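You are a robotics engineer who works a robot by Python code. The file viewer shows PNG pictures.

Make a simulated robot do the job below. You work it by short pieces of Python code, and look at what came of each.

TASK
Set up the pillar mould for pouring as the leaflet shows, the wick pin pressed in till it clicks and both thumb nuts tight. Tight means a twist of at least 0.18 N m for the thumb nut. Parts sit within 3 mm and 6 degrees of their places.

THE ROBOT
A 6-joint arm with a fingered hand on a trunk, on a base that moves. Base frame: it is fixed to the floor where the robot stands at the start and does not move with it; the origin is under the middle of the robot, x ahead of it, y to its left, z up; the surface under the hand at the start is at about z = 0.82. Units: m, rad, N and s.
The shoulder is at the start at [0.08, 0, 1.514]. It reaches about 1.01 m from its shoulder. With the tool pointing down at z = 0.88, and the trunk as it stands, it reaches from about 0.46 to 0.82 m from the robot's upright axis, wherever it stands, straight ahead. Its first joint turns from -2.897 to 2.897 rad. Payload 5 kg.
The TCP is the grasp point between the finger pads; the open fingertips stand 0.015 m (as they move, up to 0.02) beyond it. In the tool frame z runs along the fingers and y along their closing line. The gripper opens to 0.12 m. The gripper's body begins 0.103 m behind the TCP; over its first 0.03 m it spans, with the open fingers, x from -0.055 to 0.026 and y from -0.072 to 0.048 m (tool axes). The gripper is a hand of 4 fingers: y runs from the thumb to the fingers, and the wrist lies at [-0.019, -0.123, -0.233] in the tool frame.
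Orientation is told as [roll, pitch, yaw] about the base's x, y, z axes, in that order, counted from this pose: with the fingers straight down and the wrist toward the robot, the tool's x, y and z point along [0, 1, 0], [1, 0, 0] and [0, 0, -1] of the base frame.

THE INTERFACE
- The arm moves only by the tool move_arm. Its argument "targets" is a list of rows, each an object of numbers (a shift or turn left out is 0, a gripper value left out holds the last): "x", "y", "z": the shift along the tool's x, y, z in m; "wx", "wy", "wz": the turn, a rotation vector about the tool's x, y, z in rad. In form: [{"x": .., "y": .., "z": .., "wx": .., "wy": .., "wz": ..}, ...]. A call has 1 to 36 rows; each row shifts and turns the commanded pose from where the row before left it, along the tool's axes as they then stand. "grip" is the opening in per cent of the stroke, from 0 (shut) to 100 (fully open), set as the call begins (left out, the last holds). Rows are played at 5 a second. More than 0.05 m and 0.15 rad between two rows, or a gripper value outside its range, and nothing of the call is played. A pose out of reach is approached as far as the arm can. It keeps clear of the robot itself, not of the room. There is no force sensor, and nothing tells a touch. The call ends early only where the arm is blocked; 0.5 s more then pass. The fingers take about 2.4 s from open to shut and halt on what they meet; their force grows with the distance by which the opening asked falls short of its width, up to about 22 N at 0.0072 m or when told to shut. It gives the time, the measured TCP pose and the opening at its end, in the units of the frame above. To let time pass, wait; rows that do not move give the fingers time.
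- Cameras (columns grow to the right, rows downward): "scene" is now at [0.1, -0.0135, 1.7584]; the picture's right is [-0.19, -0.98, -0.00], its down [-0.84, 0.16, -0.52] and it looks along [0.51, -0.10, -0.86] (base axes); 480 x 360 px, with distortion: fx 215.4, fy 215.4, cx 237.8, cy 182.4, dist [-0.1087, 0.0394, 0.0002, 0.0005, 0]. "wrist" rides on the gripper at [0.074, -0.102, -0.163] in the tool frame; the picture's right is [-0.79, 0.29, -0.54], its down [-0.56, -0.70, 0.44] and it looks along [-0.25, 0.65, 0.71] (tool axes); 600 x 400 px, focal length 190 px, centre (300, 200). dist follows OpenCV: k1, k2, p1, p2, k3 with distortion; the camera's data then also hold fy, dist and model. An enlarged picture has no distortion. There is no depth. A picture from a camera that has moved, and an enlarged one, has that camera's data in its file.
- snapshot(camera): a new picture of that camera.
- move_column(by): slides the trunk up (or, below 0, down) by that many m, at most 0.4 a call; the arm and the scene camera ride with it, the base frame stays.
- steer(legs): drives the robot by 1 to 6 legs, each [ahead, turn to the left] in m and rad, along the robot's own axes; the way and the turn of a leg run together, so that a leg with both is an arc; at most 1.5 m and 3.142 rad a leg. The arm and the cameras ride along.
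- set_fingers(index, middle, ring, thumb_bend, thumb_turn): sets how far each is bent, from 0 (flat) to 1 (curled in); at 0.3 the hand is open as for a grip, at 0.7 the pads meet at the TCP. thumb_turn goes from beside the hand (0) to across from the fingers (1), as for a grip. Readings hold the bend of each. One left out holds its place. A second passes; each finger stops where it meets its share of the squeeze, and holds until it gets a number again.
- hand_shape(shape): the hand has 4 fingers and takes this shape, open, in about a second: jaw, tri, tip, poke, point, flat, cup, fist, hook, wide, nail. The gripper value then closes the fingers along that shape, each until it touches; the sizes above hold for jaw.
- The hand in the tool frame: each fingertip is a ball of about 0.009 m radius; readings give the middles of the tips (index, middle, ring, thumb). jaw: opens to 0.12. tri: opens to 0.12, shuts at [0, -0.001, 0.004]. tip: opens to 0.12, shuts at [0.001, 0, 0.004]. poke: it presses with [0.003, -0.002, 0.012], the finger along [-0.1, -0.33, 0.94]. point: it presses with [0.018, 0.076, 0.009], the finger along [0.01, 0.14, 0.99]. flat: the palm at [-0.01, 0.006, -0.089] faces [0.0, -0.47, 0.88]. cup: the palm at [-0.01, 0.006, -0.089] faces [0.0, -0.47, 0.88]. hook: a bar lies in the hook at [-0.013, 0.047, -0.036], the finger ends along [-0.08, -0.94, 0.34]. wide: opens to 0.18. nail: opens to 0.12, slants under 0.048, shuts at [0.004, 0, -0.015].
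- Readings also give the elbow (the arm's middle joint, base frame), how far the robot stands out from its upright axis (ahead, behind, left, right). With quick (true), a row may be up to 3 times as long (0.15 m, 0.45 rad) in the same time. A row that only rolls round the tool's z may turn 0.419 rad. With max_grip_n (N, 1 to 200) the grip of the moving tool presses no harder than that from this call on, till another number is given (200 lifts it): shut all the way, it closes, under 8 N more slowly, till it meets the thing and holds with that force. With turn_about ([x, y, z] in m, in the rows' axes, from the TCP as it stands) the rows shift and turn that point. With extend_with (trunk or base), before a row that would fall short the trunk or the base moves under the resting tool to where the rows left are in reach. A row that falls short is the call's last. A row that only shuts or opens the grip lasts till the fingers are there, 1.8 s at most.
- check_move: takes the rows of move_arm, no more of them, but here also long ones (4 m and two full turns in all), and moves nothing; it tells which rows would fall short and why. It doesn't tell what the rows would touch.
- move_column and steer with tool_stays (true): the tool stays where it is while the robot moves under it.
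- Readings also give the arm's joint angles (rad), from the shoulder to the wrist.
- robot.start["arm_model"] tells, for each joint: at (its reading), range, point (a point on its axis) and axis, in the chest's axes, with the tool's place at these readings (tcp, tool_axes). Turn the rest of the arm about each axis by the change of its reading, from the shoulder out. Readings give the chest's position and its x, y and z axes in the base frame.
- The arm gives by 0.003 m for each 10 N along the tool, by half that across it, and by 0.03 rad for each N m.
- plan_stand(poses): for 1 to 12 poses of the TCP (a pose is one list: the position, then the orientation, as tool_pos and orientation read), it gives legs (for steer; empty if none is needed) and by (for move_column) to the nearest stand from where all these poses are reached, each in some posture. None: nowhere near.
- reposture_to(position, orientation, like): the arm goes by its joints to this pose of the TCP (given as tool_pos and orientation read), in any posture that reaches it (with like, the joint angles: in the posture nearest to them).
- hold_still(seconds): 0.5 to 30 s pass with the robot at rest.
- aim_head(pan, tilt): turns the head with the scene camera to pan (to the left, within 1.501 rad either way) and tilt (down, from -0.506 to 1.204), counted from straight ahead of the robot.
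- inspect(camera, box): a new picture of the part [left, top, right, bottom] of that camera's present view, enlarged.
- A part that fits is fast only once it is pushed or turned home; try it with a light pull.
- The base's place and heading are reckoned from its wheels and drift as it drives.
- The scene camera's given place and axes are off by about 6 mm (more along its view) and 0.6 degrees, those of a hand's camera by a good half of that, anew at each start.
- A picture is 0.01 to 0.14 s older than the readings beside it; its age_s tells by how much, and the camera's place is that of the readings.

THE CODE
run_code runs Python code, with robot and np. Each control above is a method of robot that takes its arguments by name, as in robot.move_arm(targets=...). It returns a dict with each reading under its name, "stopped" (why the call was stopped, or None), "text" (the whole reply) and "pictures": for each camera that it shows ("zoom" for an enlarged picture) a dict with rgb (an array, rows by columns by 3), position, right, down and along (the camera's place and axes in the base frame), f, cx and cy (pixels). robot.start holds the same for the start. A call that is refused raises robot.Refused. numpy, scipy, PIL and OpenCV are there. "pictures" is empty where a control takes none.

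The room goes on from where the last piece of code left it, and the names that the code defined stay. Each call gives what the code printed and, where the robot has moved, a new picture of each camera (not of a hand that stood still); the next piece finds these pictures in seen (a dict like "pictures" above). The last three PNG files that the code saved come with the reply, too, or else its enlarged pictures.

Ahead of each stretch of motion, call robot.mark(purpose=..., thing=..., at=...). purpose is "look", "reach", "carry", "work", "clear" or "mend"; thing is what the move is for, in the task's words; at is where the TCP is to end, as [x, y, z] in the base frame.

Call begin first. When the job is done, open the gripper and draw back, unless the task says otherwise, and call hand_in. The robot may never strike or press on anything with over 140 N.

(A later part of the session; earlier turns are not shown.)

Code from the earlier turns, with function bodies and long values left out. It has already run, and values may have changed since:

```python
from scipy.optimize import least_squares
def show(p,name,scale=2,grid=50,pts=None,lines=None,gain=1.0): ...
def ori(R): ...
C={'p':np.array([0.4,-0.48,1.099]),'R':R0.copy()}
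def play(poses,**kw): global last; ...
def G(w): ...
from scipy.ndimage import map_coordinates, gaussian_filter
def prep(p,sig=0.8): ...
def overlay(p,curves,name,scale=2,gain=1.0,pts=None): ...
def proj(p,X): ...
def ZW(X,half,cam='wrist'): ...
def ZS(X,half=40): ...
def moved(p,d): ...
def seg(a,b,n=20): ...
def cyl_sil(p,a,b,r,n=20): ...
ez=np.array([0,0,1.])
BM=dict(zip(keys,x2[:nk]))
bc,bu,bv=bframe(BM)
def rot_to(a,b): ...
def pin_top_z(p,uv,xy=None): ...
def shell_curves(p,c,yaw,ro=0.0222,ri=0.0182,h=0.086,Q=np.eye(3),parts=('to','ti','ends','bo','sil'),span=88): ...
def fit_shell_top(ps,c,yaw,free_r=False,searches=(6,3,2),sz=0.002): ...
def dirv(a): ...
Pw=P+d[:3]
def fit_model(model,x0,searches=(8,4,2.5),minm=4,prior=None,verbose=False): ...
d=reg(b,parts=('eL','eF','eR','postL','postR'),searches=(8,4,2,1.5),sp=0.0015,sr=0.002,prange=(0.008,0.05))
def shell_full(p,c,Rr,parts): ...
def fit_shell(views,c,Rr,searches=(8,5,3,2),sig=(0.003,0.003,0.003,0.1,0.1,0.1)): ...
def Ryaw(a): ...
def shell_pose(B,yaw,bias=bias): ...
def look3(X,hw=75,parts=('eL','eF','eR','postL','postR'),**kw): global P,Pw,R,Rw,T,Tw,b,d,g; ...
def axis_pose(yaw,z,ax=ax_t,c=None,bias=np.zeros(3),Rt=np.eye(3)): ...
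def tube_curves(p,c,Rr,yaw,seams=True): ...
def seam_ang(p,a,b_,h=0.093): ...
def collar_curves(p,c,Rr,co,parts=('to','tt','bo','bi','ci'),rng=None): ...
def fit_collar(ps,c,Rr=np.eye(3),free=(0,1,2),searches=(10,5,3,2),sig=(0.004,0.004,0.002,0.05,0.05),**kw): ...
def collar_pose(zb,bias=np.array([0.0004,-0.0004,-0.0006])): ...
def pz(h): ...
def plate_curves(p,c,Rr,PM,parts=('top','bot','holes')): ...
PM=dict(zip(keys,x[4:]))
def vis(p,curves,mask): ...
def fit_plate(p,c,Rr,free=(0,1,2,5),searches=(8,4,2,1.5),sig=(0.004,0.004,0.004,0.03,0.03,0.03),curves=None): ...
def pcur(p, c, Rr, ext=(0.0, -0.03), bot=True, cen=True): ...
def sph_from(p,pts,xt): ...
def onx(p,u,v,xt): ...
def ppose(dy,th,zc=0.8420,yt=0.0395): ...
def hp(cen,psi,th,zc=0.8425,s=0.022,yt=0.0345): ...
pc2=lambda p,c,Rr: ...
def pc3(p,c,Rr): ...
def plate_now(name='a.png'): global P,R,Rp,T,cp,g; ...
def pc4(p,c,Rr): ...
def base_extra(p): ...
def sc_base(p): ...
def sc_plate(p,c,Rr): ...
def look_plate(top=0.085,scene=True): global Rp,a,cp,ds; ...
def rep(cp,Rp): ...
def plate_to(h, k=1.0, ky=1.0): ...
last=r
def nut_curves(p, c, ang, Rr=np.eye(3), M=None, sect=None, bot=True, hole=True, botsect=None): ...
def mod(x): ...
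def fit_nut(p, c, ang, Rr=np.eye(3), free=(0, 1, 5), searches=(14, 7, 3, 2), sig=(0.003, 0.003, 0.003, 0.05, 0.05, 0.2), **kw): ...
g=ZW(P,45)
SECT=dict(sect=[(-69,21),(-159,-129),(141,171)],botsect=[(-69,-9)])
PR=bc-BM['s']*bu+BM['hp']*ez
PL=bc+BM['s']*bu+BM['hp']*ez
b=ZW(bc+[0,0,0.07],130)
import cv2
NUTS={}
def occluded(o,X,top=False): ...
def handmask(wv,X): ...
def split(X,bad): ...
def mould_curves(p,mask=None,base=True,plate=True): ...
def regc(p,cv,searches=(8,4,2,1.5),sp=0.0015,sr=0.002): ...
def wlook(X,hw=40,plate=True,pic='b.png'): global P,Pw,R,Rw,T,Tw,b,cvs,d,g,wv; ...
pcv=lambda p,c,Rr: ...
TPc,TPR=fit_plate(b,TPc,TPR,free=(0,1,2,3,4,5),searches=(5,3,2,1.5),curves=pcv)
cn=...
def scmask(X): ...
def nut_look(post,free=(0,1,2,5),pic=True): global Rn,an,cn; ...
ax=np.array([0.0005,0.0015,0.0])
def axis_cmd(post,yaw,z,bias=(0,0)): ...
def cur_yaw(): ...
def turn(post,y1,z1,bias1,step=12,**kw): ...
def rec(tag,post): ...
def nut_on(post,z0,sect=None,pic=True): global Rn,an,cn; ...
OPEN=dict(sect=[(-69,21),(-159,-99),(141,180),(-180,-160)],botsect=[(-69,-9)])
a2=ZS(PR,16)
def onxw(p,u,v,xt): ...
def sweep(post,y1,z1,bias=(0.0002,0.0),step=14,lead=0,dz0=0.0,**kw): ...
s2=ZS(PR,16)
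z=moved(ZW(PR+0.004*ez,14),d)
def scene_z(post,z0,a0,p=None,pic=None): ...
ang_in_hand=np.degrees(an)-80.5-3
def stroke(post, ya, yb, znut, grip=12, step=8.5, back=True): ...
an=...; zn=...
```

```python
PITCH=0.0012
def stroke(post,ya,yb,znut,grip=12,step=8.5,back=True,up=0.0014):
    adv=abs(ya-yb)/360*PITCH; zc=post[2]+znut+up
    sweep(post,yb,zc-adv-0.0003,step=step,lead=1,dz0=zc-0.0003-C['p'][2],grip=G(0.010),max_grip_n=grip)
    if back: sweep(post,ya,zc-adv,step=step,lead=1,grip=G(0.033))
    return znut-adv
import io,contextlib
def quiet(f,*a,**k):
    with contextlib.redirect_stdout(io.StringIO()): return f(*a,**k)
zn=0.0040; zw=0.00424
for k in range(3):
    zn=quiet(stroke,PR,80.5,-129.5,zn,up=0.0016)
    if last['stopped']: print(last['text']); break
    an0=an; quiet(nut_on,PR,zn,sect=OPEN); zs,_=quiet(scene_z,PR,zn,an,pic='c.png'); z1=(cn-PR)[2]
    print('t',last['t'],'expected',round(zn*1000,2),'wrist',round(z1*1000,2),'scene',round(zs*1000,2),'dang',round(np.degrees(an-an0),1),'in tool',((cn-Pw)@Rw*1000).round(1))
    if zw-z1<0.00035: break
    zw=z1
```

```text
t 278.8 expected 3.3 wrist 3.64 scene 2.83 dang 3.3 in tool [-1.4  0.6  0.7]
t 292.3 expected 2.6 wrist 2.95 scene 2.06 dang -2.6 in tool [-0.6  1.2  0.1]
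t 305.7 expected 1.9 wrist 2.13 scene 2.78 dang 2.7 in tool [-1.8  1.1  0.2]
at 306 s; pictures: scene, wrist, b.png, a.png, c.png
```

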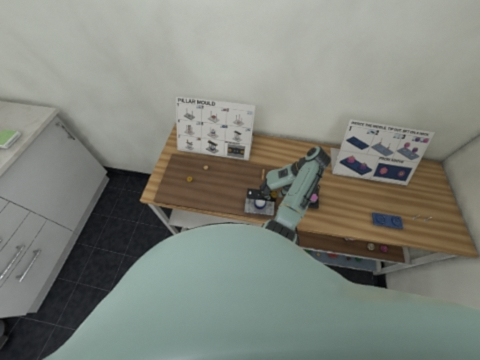

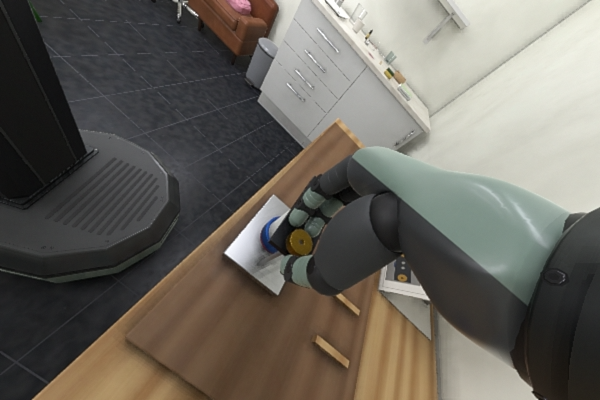

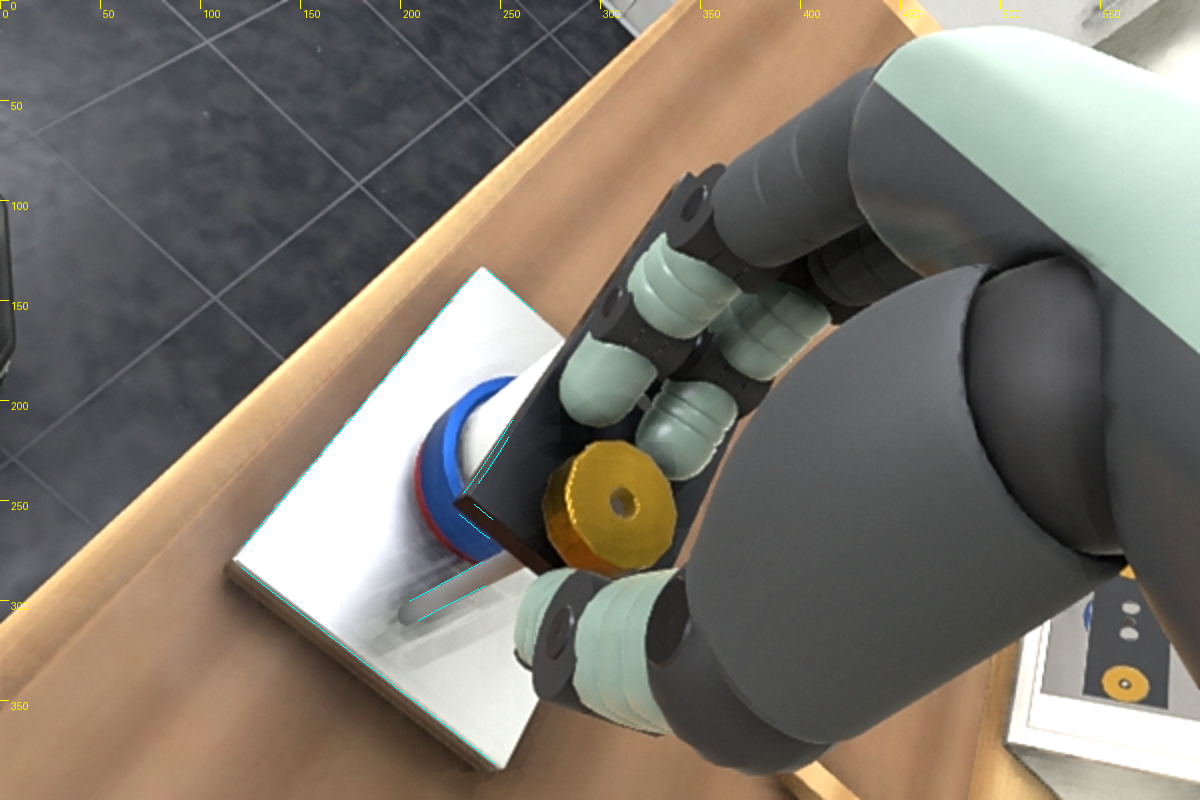

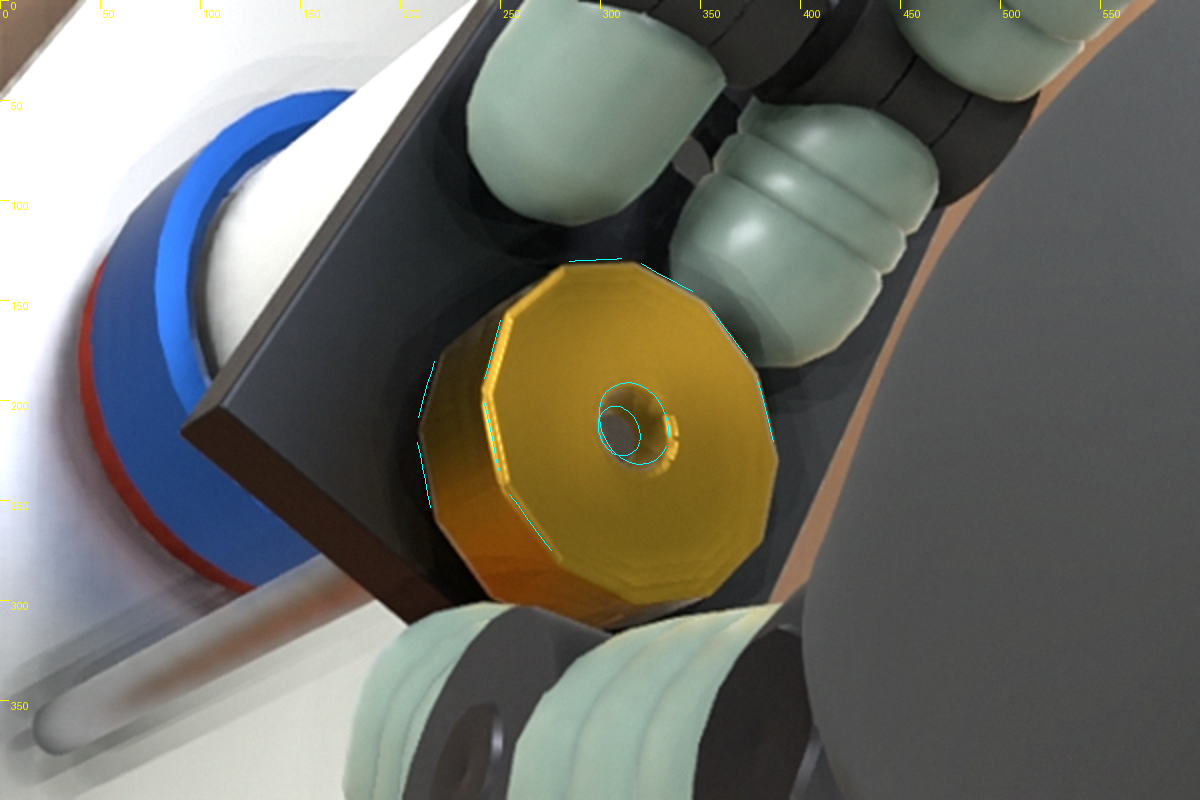

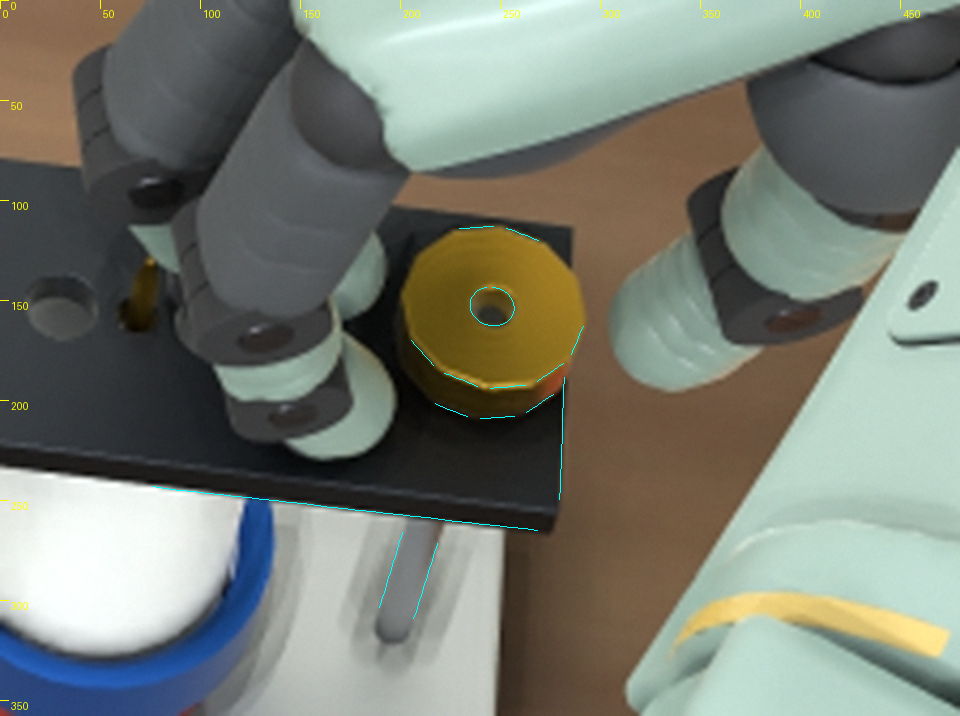

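```python
NUTS['R']=cn.copy()
a=ZS(bc+[0,0,0.07],36); show(a,'b.png',2,gain=1.4)
hc=proj(a,np.array([bc+0.115*ez]))[0]
def scmask(X):
    uv=proj(a,X); return (uv[:,0]>hc[0]-10)&(uv[:,1]<hc[1]+56)&((uv[:,0]<hc[0]+75)|(uv[:,1]>hc[1]+8)&(uv[:,1]<hc[1]+35))
cs=mould_curves(a,scmask,plate=False); ds=regc(a,cs,sp=0.002); a=moved(a,ds)
Lp=[(X-TPc)@TPR for X in mould_curves(a,scmask,base=False)]
c_,R_=fit_plate(a,TPc,TPR,free=(0,1,2,3,4,5),searches=(5,3,2,1.5),sig=(0.0007,0.0007,0.002,0.02,0.02,0.02),curves=pcv); rep(c_,R_)
overlay(a,cs+pcv(a,c_,R_),'c.png',gain=1.4)
```

```text
reg [ 0.57 -0.18 -0.69 -1.68 -0.09  3.83] 0.2 117
 plate [ 0.5156 -0.1971  0.9466] yaw 72.26 n [-0.008  -0.0037  1.    ] 0.16 105 [0.34 0.13 0.67 9.16 6.1  4.4 ]
  L hole bottom - post (u,v), z [ 0.3   1.05 90.98]
  C hole bottom - post (u,v), z [ 0.31  0.99 90.67]
  R hole bottom - post (u,v), z [ 0.31  0.93 90.36]
at 306 s; pictures: b.png, c.png
```

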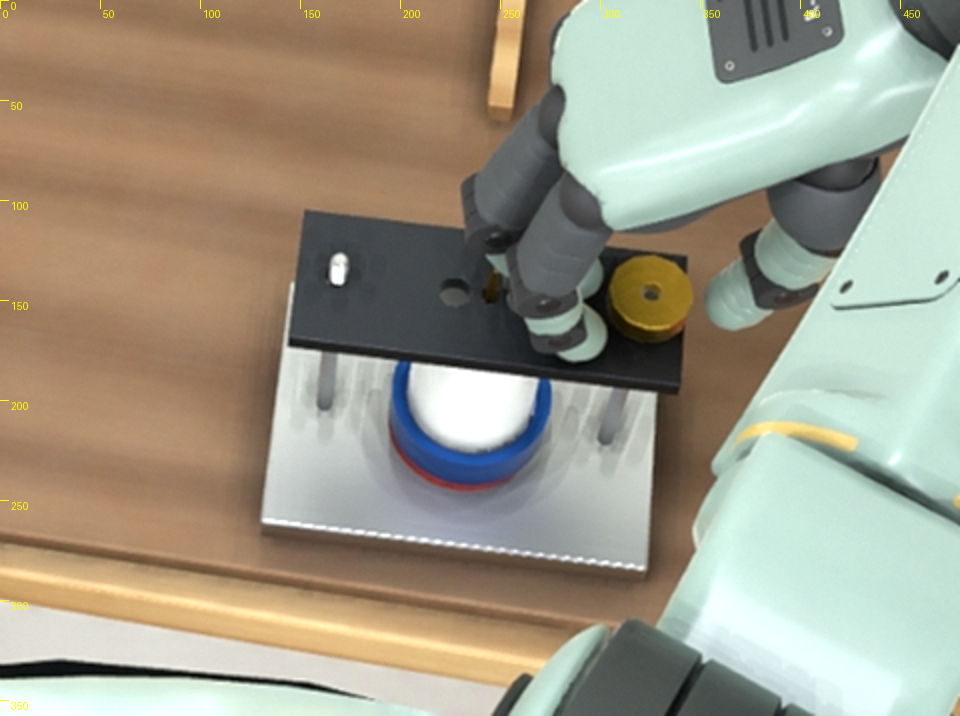

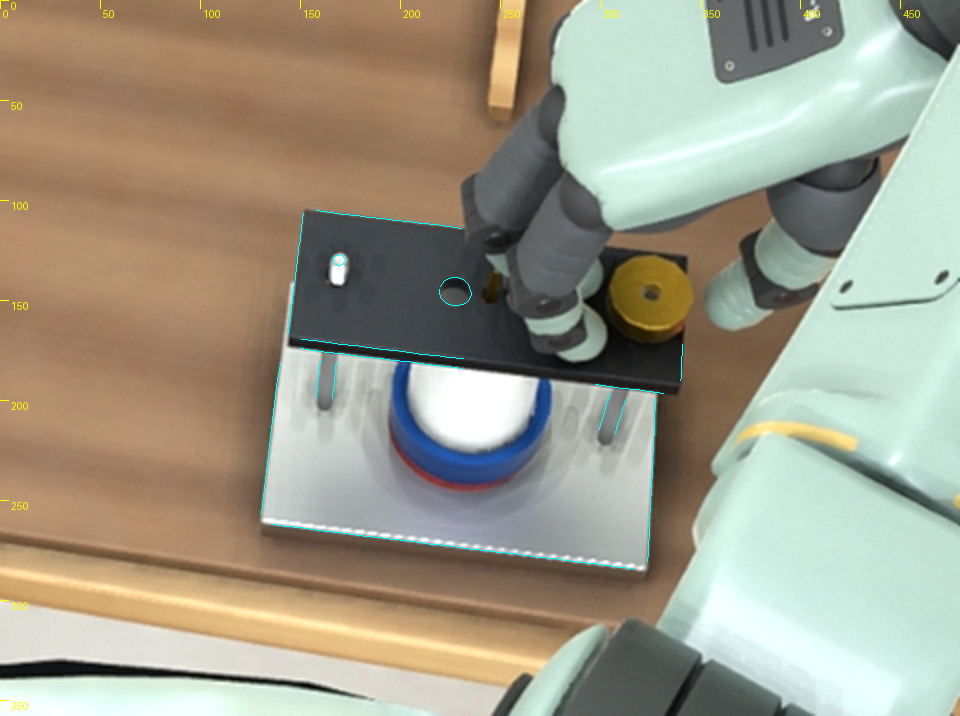

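```python
def tilt_look(post,zn,name='b.png',sect=None):
    global TPc,TPR,Lp,cn,an
    quiet(wlook,post,45,plate=False,pic=None)
    Lp=[(X-TPc)@TPR for X in mould_curves(b,lambda X:handmask(wv,X),base=False)]
    c_,R_=quiet(fit_plate,b,TPc,TPR,free=(0,1,2,3,4,5),searches=(6,3,2,1.5),sig=(0.0005,0.0005,0.002,0.02,0.02,0.01),curves=pcv); sd=fit_plate_sd=fit_model.sd
    print(' plate c',((c_-bc)*1000).round(2),'left end up by',round(float(R_[2,0]*103.4),2),'+-',round(float(np.hypot(sd[3],sd[4])*103.4),2),'across',round(float(np.degrees(R_[2,1])),2))
    overlay(b,cvs+pcv(b,c_,R_),name,gain=1.4)
    a0=np.radians(np.degrees(ori(Rw))[2]+ang_in_hand)
    cn,an,Rn=quiet(fit_nut,g,post+[0,0,zn],a0,free=(0,1,5),sig=(0.002,0.002,0.003,0.03,0.03,0.3),searches=(14,8,4,3,2),**(sect or SECT))
    overlay(g,fit_nut.cv,'a.png',gain=1.4); print(' nut angle in hand - nominal',round(float(np.degrees(an-a0)),1),'in tool',((cn-Pw)@Rw*1000).round(1),'yaw err',round(float(np.degrees(ori(Rw))[2]-cur_yaw()),2))
zn=0.0019; zc=PR[2]+zn+0.0026
sweep(PR,-24.5,zc-0.00035,step=8.5,lead=2,dz0=zc-C['p'][2],grip=G(0.010),max_grip_n=8)
tilt_look(PR,zn-0.00035)
```

```text
t 310.0 stopped None 
 pos [ 0.4975 -0.2454  0.9653] cmd [ 0.4971 -0.2461  0.9654] ori [  0.23  -0.46 -24.81] cmd [  0.   -0.1 -24.5] 
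 w 0.0188 bend [0.63, 0.63, 1.0, 0.63, 1.0] q [0.623, -0.033, 0.0, 1.88, 0.127, -1.204, -0.195] chest [0.0004, -0.0002, 1.5483] 
 tips [[0.0112, 0.0184, 0.0054], [-0.0114, 0.019, 0.0052], [-0.0334, -0.0047, -0.078], [0.0006, -0.0198, 0.003]]
 plate c [ -0.05   0.55 100.43] left end up by 0.36 +- 0.57 across -0.48
 nut angle in hand - nominal 2.7 in tool [-0.6  2.1  1.9] yaw err -0.01
at 310 s; pictures: scene, wrist, b.png, a.png
```

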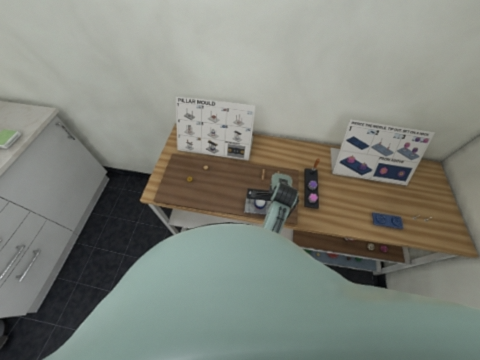

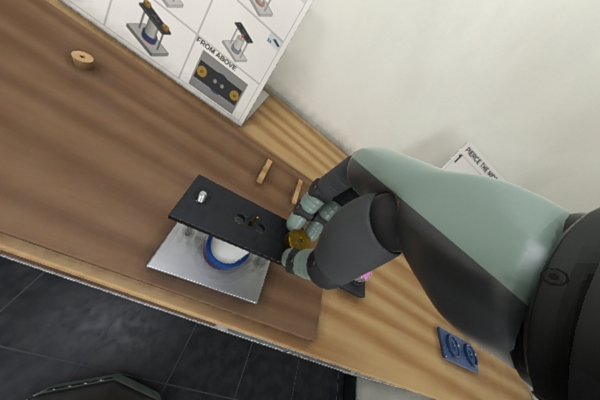

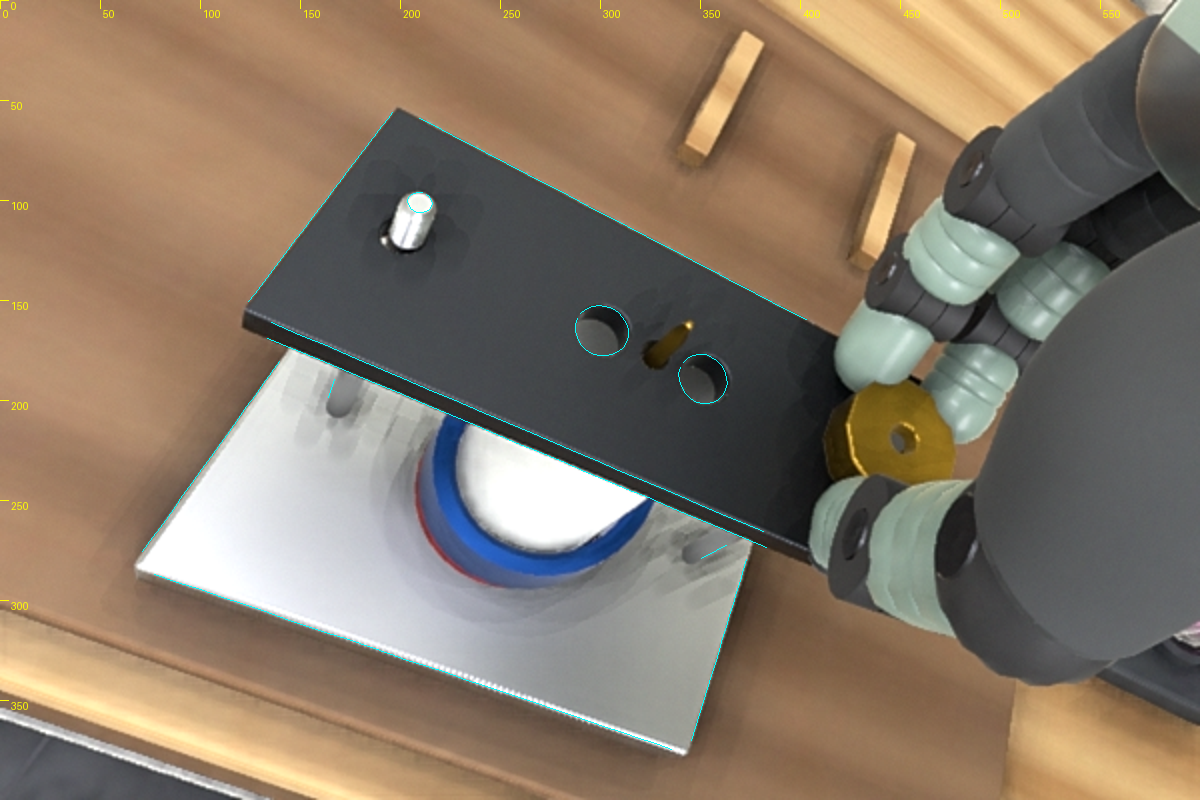

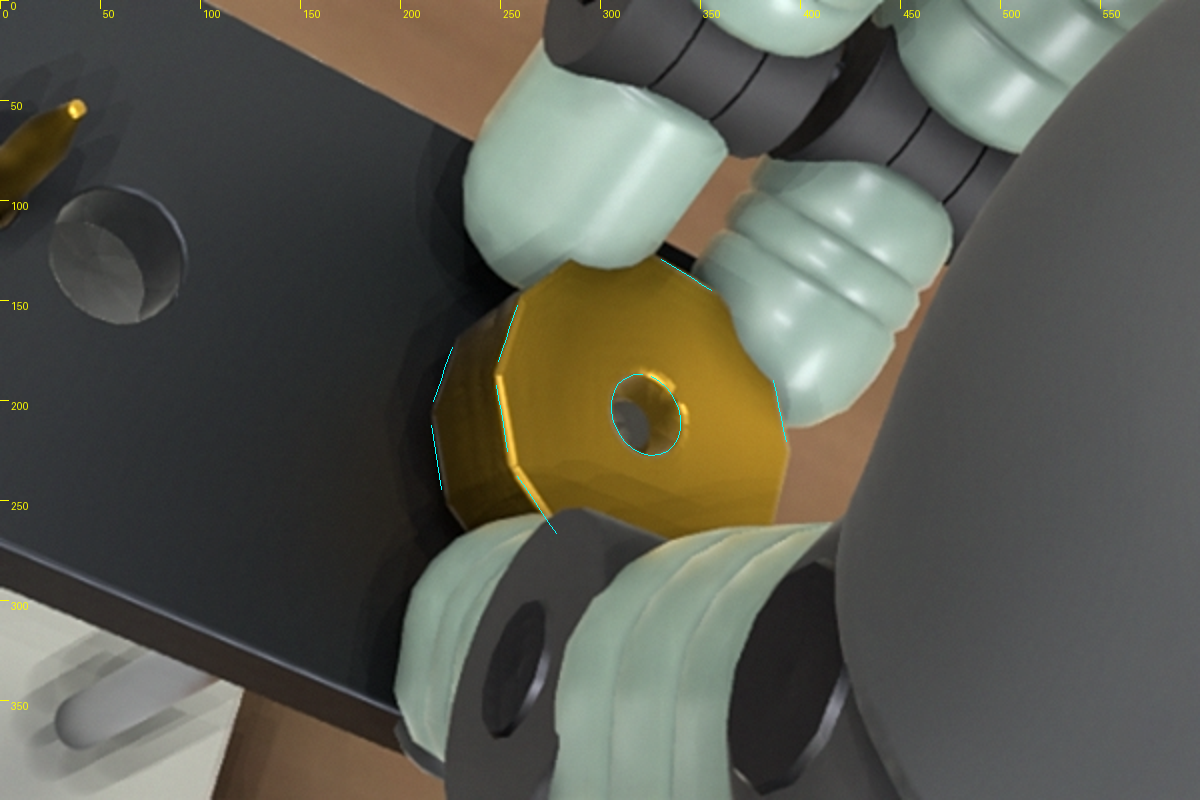

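```python
sweep(PR,-119.5,zc-0.00066,step=8.5)
tilt_look(PR,zn-0.00066)
z=moved(ZW(PR+0.001*ez,12),d); show(z,'c.png',2,gain=1.4)
```

```text
t 312.9 stopped None 
 pos [ 0.498  -0.2463  0.9651] cmd [ 0.499  -0.2447  0.9651] ori [   0.63   -0.11 -119.75] cmd [   0.    -0.1 -119.5] 
 w 0.0184 bend [0.64, 0.64, 1.0, 0.63, 1.0] q [0.271, 0.246, 0.0, 1.536, -0.663, -1.878, 1.644] chest [0.0023, -0.002, 1.5504] 
 tips [[0.0104, 0.0169, 0.0051], [-0.0111, 0.0181, 0.004], [-0.0334, -0.0047, -0.078], [-0.0018, -0.0207, 0.0036]]
 plate c [  0.06   0.49 101.47] left end up by 2.03 +- 1.25 across -0.86
 nut angle in hand - nominal 6.5 in tool [-0.6  1.1  2. ] yaw err 0.23
at 313 s; pictures: scene, wrist, b.png, a.png, c.png
```

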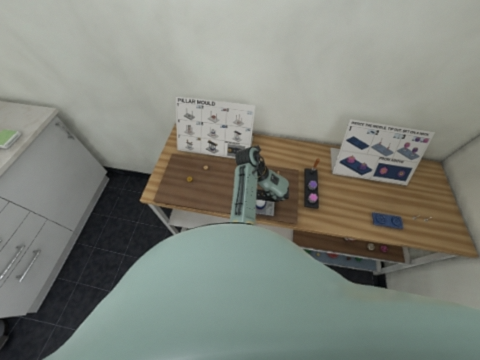

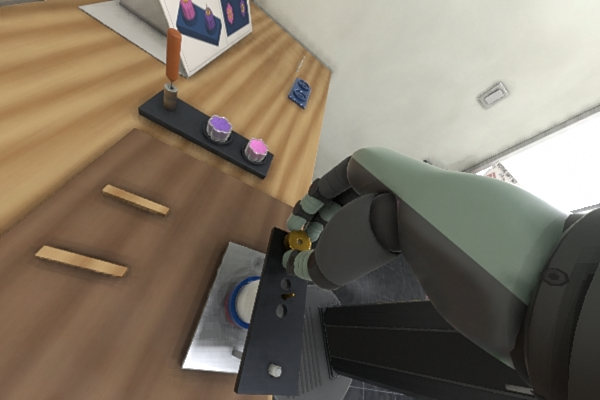

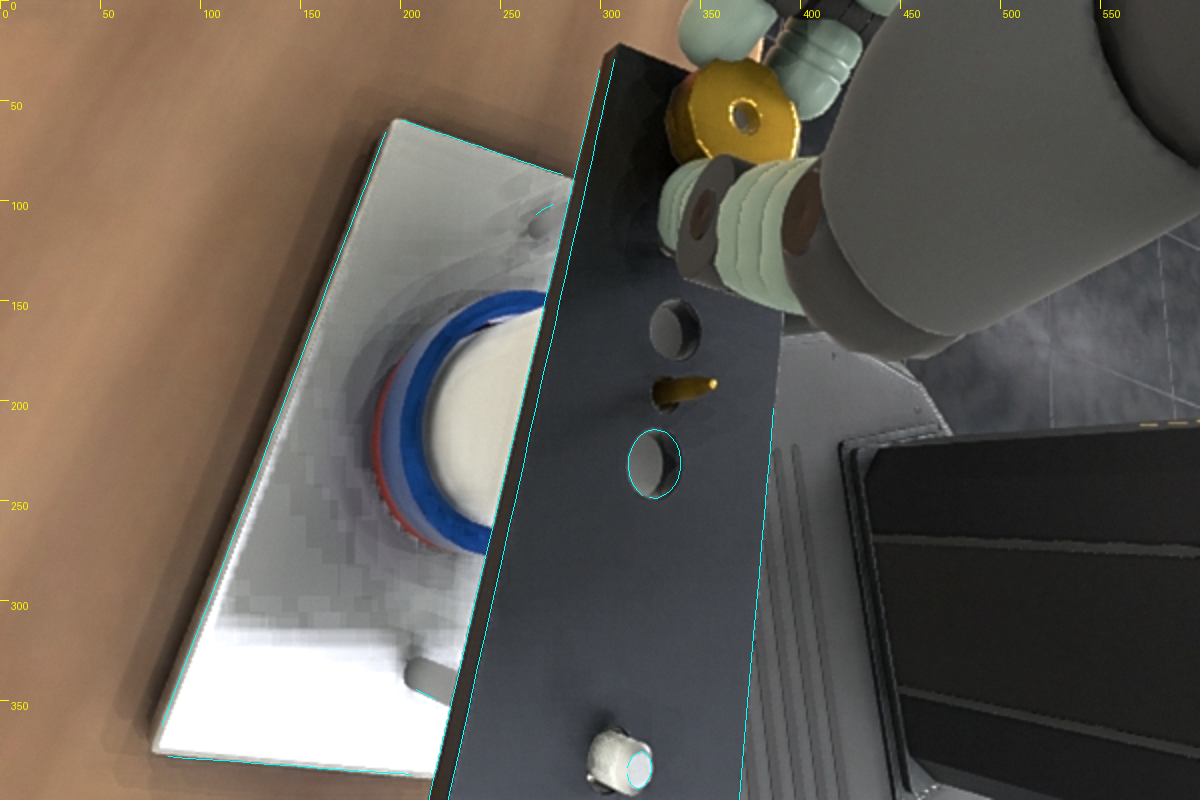

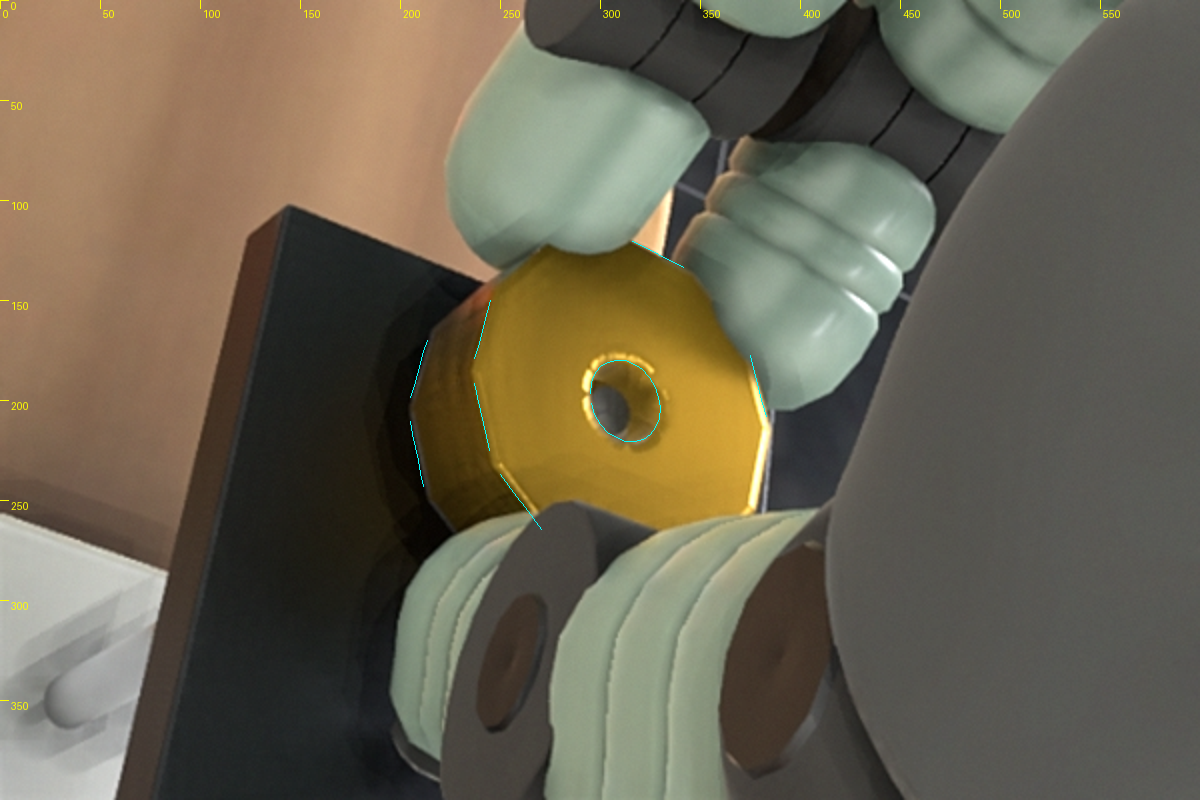

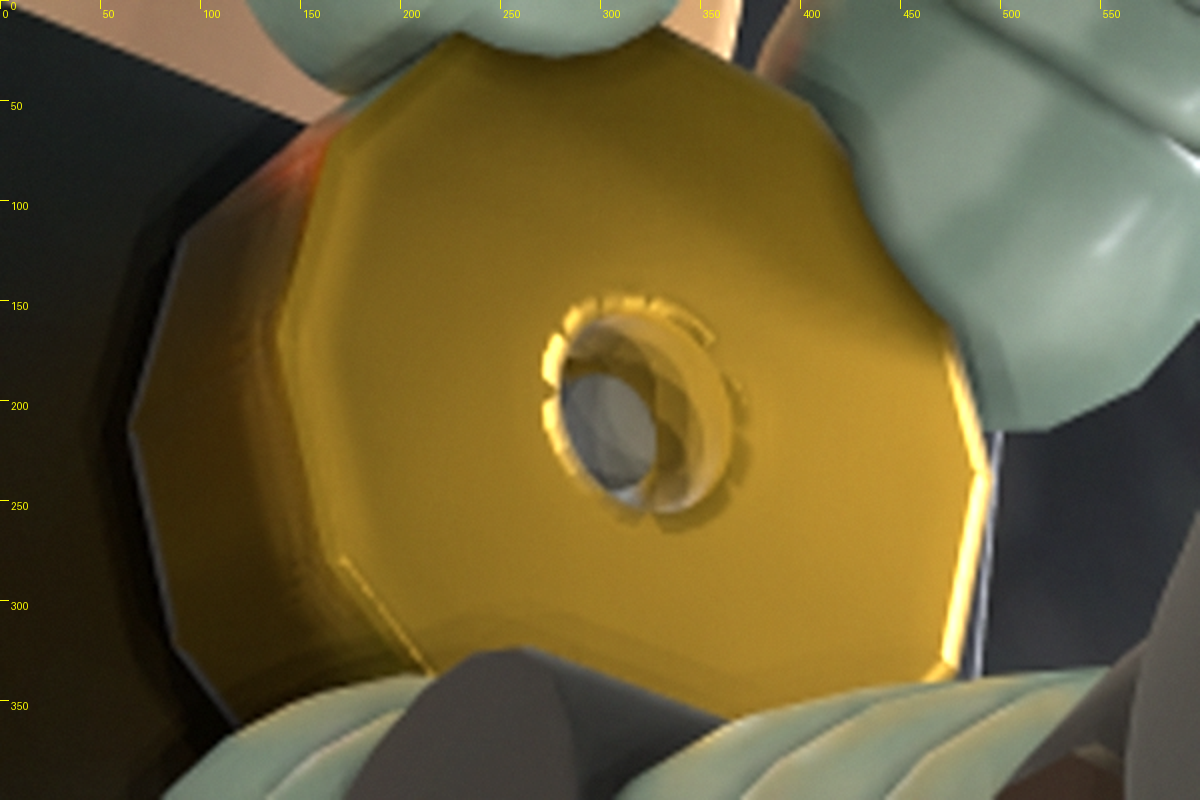

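```python
an_before=np.degrees(an); yb=np.degrees(ori(Rw))[2]
sweep(PR,-128.5,C['p'][2]-0.0005,step=4)
quiet(wlook,PR,45,plate=False,pic=None)
cn,an,Rn=fit_nut(g,PR+[0,0,0.0022],np.radians(an_before-4),free=(0,1,5),sig=(0.002,0.002,0.003,0.03,0.03,0.3),searches=(14,8,4,3,2),**SECT)
print('hand turned',np.degrees(ori(Rw))[2]-yb,'nut turned',np.degrees(an)-an_before, d*1000)
overlay(g,fit_nut.cv,'a.png',gain=1.4)
z=moved(ZW(PR+0.001*ez,12),d); show(z,'c.png',2,gain=1.4)
```

```text
t 314.0 stopped None 
 pos [ 0.498  -0.2464  0.9649] cmd [ 0.4992 -0.2448  0.9646] ori [   0.17   -0.23 -128.63] cmd [   0.    -0.1 -128.5] 
 w 0.0195 bend [0.64, 0.64, 1.0, 0.63, 1.0] q [0.278, 0.298, 0.0, 1.459, -0.646, -1.957, 1.78] chest [0.0024, -0.0022, 1.5504] 
 tips [[0.0104, 0.0169, 0.0051], [-0.0111, 0.0181, 0.004], [-0.0334, -0.0047, -0.078], [-0.0003, -0.0212, 0.0029]]
 nut [ 0.4977 -0.2464  0.9634] ang 12.57 n [0. 0. 1.] 0.59 65 [ 0.02  0.03 11.49]
hand turned -8.978862787202829 nut turned -9.741005777039788 [-1.7942  2.8682 -0.6267  2.4659  1.1361  9.5935]
at 314 s; pictures: scene, wrist, a.png, c.png
```

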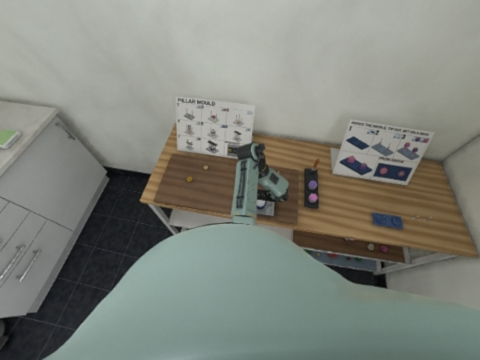

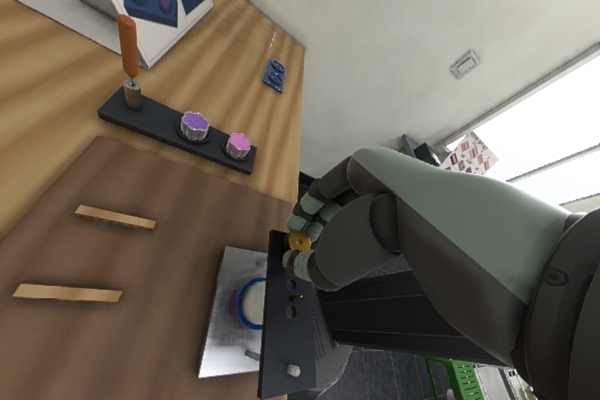

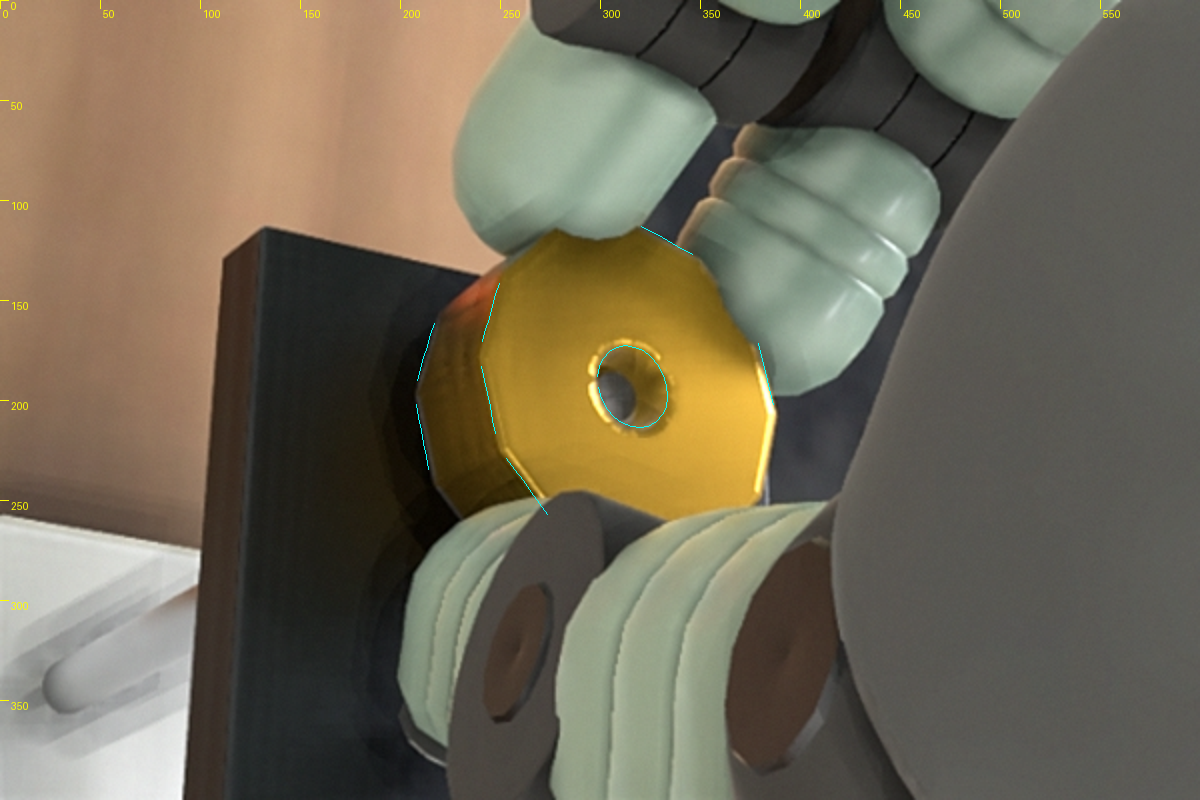

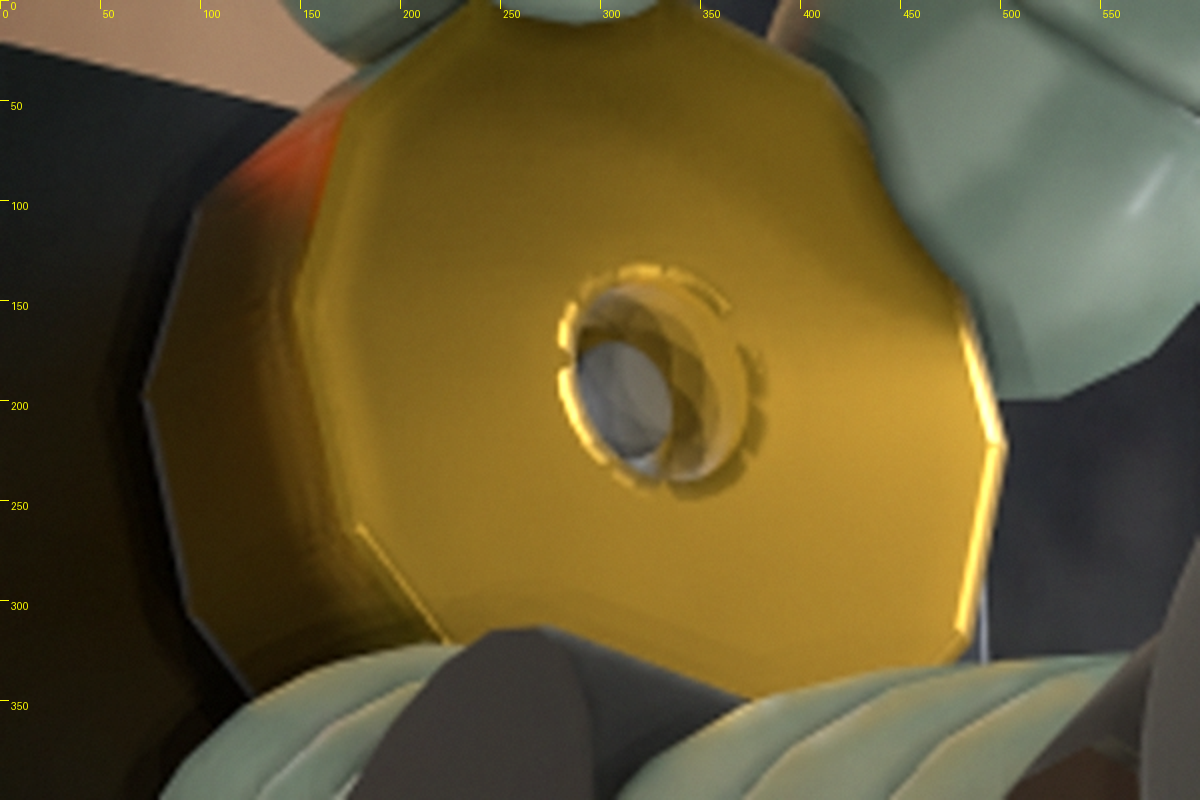

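```python
sweep(PR,80.5,PR[2]+0.0016+0.0022,step=8.5,lead=1,grip=G(0.033))
an=np.radians(80.5+ang_in_hand+7)
NUTS.pop('R',None)
wlook(PR,45,plate=False)
cn,an,Rn=fit_nut(g,PR+[0,0,0.0018],an,free=(2,5),sig=(0.003,0.003,0.003,0.03,0.03,0.2),searches=(14,8,4,3,2),**OPEN); print((cn-PR)*1000,((cn-Pw)@Rw*1000).round(1))
z=moved(ZW(PR+0.001*ez,12),d); show(z,'a.png',2,gain=1.4)
s2=ZS(bc+[0,0,0.07],36); show(s2,'c.png',2,gain=1.4)
```

```text
t 320.5 stopped None 
 pos [ 0.4978 -0.2483  0.9642] cmd [ 0.4989 -0.2478  0.965 ] ori [-0.06 -0.46 80.33] cmd [ 0.  -0.1 80.5] 
 w 0.0339 bend [0.59, 0.59, 0.95, 0.58, 1.0] q [0.735, 0.463, 0.0, 1.204, 0.597, -1.981, -1.981] chest [0.0019, -0.0016, 1.5504] 
 tips [[0.0111, 0.0252, 0.0051], [-0.0112, 0.0253, 0.0052], [-0.033, -0.0084, -0.0664], [0.0002, -0.0269, 0.0023]]
 reg [ 1.46  1.58  1.21  1.29 -0.9   6.3 ] 0.34 87
 Pw-cmd [-0.55 -0.39  0.14] ori [-0.1  -0.63 80.57]
 nut [ 0.4989 -0.2463  0.9629] ang 12.7 n [0. 0. 1.] 0.53 78 [ 0.03 10.7 ]
[0.     0.     1.7247] [-0.2  2.   2.2]
at 321 s; pictures: scene, wrist, b.png, a.png, c.png
```

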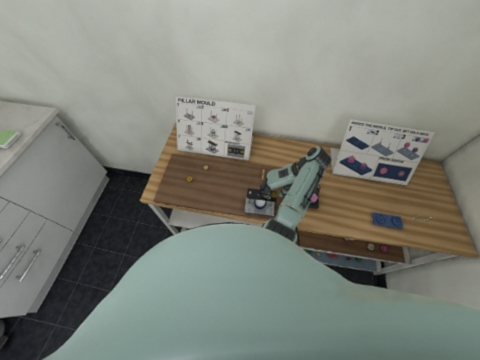

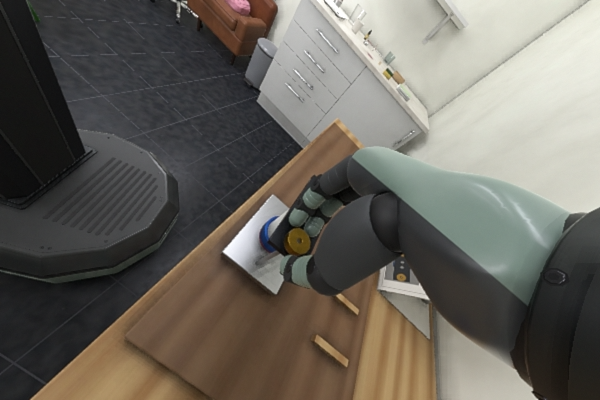

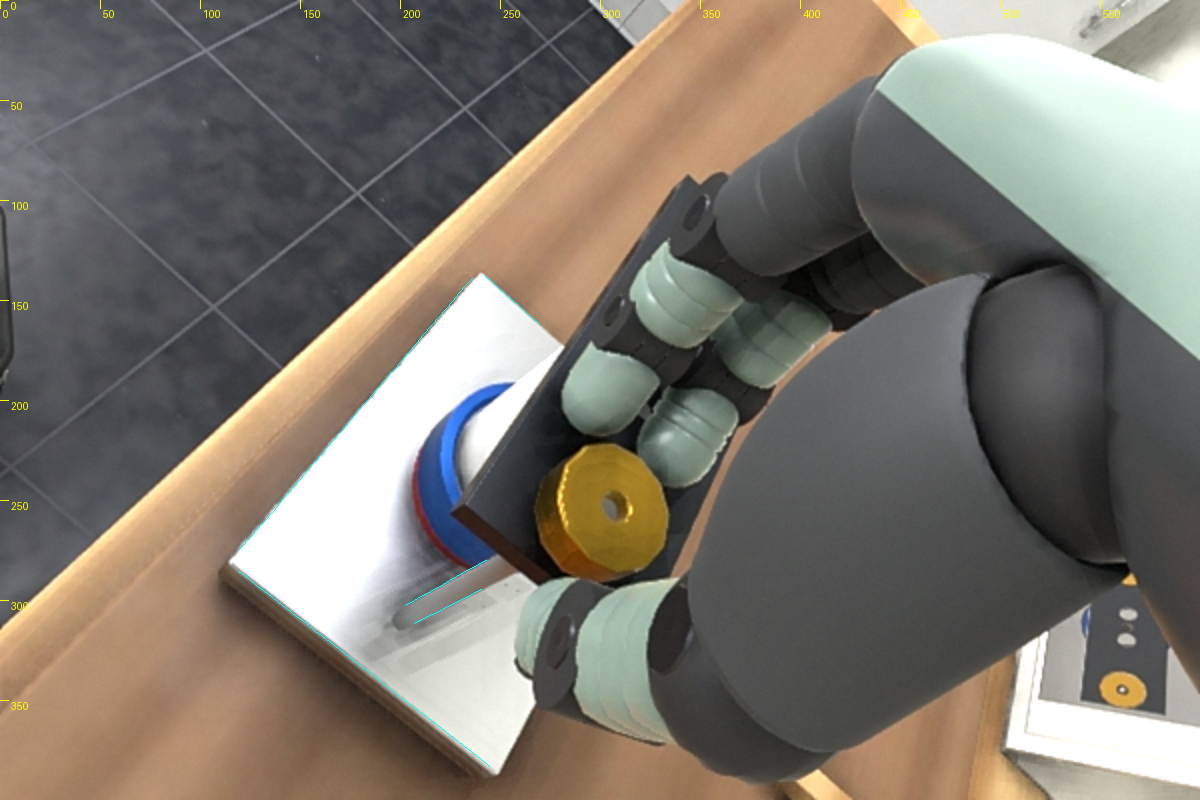

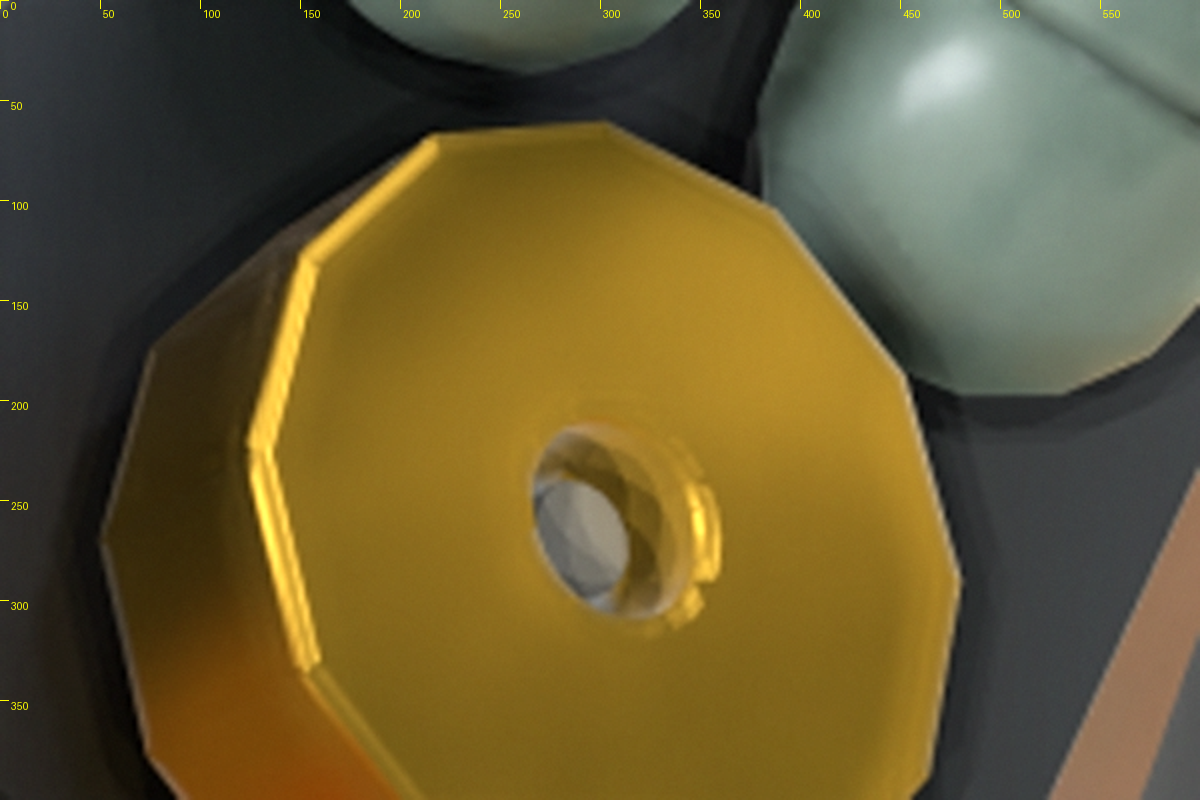

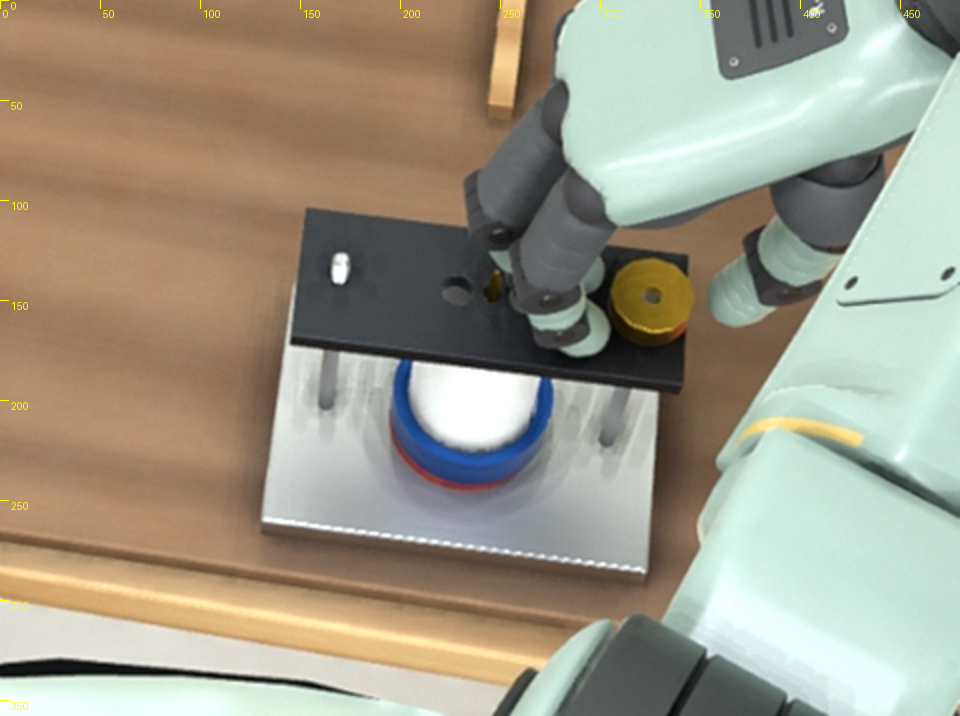

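```python
def shift_at(A,B,x,y,hw=7,hh=7):
    ga=cv2.cvtColor(np.asarray(A['rgb']),cv2.COLOR_RGB2GRAY).astype(np.float32); gb=cv2.cvtColor(np.asarray(B['rgb']),cv2.COLOR_RGB2GRAY).astype(np.float32)
    yy,xx=np.mgrid[-hh:hh+1,-hw:hw+1].astype(float); ta=map_coordinates(ga,[yy+y,xx+x],order=3)
    def f(s):
        tb=map_coordinates(gb,[yy+y+s[1],xx+x+s[0]],order=3); return ((tb-tb.mean())/tb.std()-(ta-ta.mean())/ta.std()).ravel()
    return least_squares(f,[0.3,0.1],diff_step=None,x_scale=1).x
for nm,xy,h in (('bar',(500,108),(10,10)),('base NL',(265,522),(7,7)),('base NR',(645,570),(7,7)),('post L foot',(325,402),(7,6)),('post R foot',(606,437),(7,6)),('post L tip',(339,259),(6,4)),('plate FL',(305,212),(7,7)),('plate NL',(291,344),(6,6)),('plate NR',(678,388),(6,6)),('plate FR',(686,258),(4,4)),('pour hole',(455,292),(10,9)),('nut',(652,293),(7,7)),('collar',(470,480),(30,8))):
    print(nm,shift_at(a,s2,xy[0]/2,xy[1]/2,*h).round(2))
print('px per mm up',(proj(s2,np.array([PL+0.001*ez]))-proj(s2,np.array([PL]))).round(2),'u',(proj(s2,np.array([PL+0.001*bu]))-proj(s2,np.array([PL]))).round(2),'v',(proj(s2,np.array([PL+0.001*bv]))-proj(s2,np.array([PL]))).round(2))
```

```text
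bar [ 0.19 -0.52]
base NL [ 0.18 -0.55]
base NR [0.14 1.14]
post L foot [ 0.75 -0.29]
post R foot [0.66 1.  ]
post L tip [ 0.83 -0.32]
plate FL [ 0.85 -1.1 ]
plate NL [ 1.1 -0.8]
plate NR [ 1.08 -0.38]
plate FR [ 0.51 -0.46]
pour hole [ 1.06 -0.78]
nut [0.79 1.39]
collar [ 0.72 -0.14]
px per mm up [[ 0.07 -0.71]] u [[-1.49 -0.17]] v [[ 0.14 -1.31]]
at 321 s; pictures: none, as the robot has not moved
```

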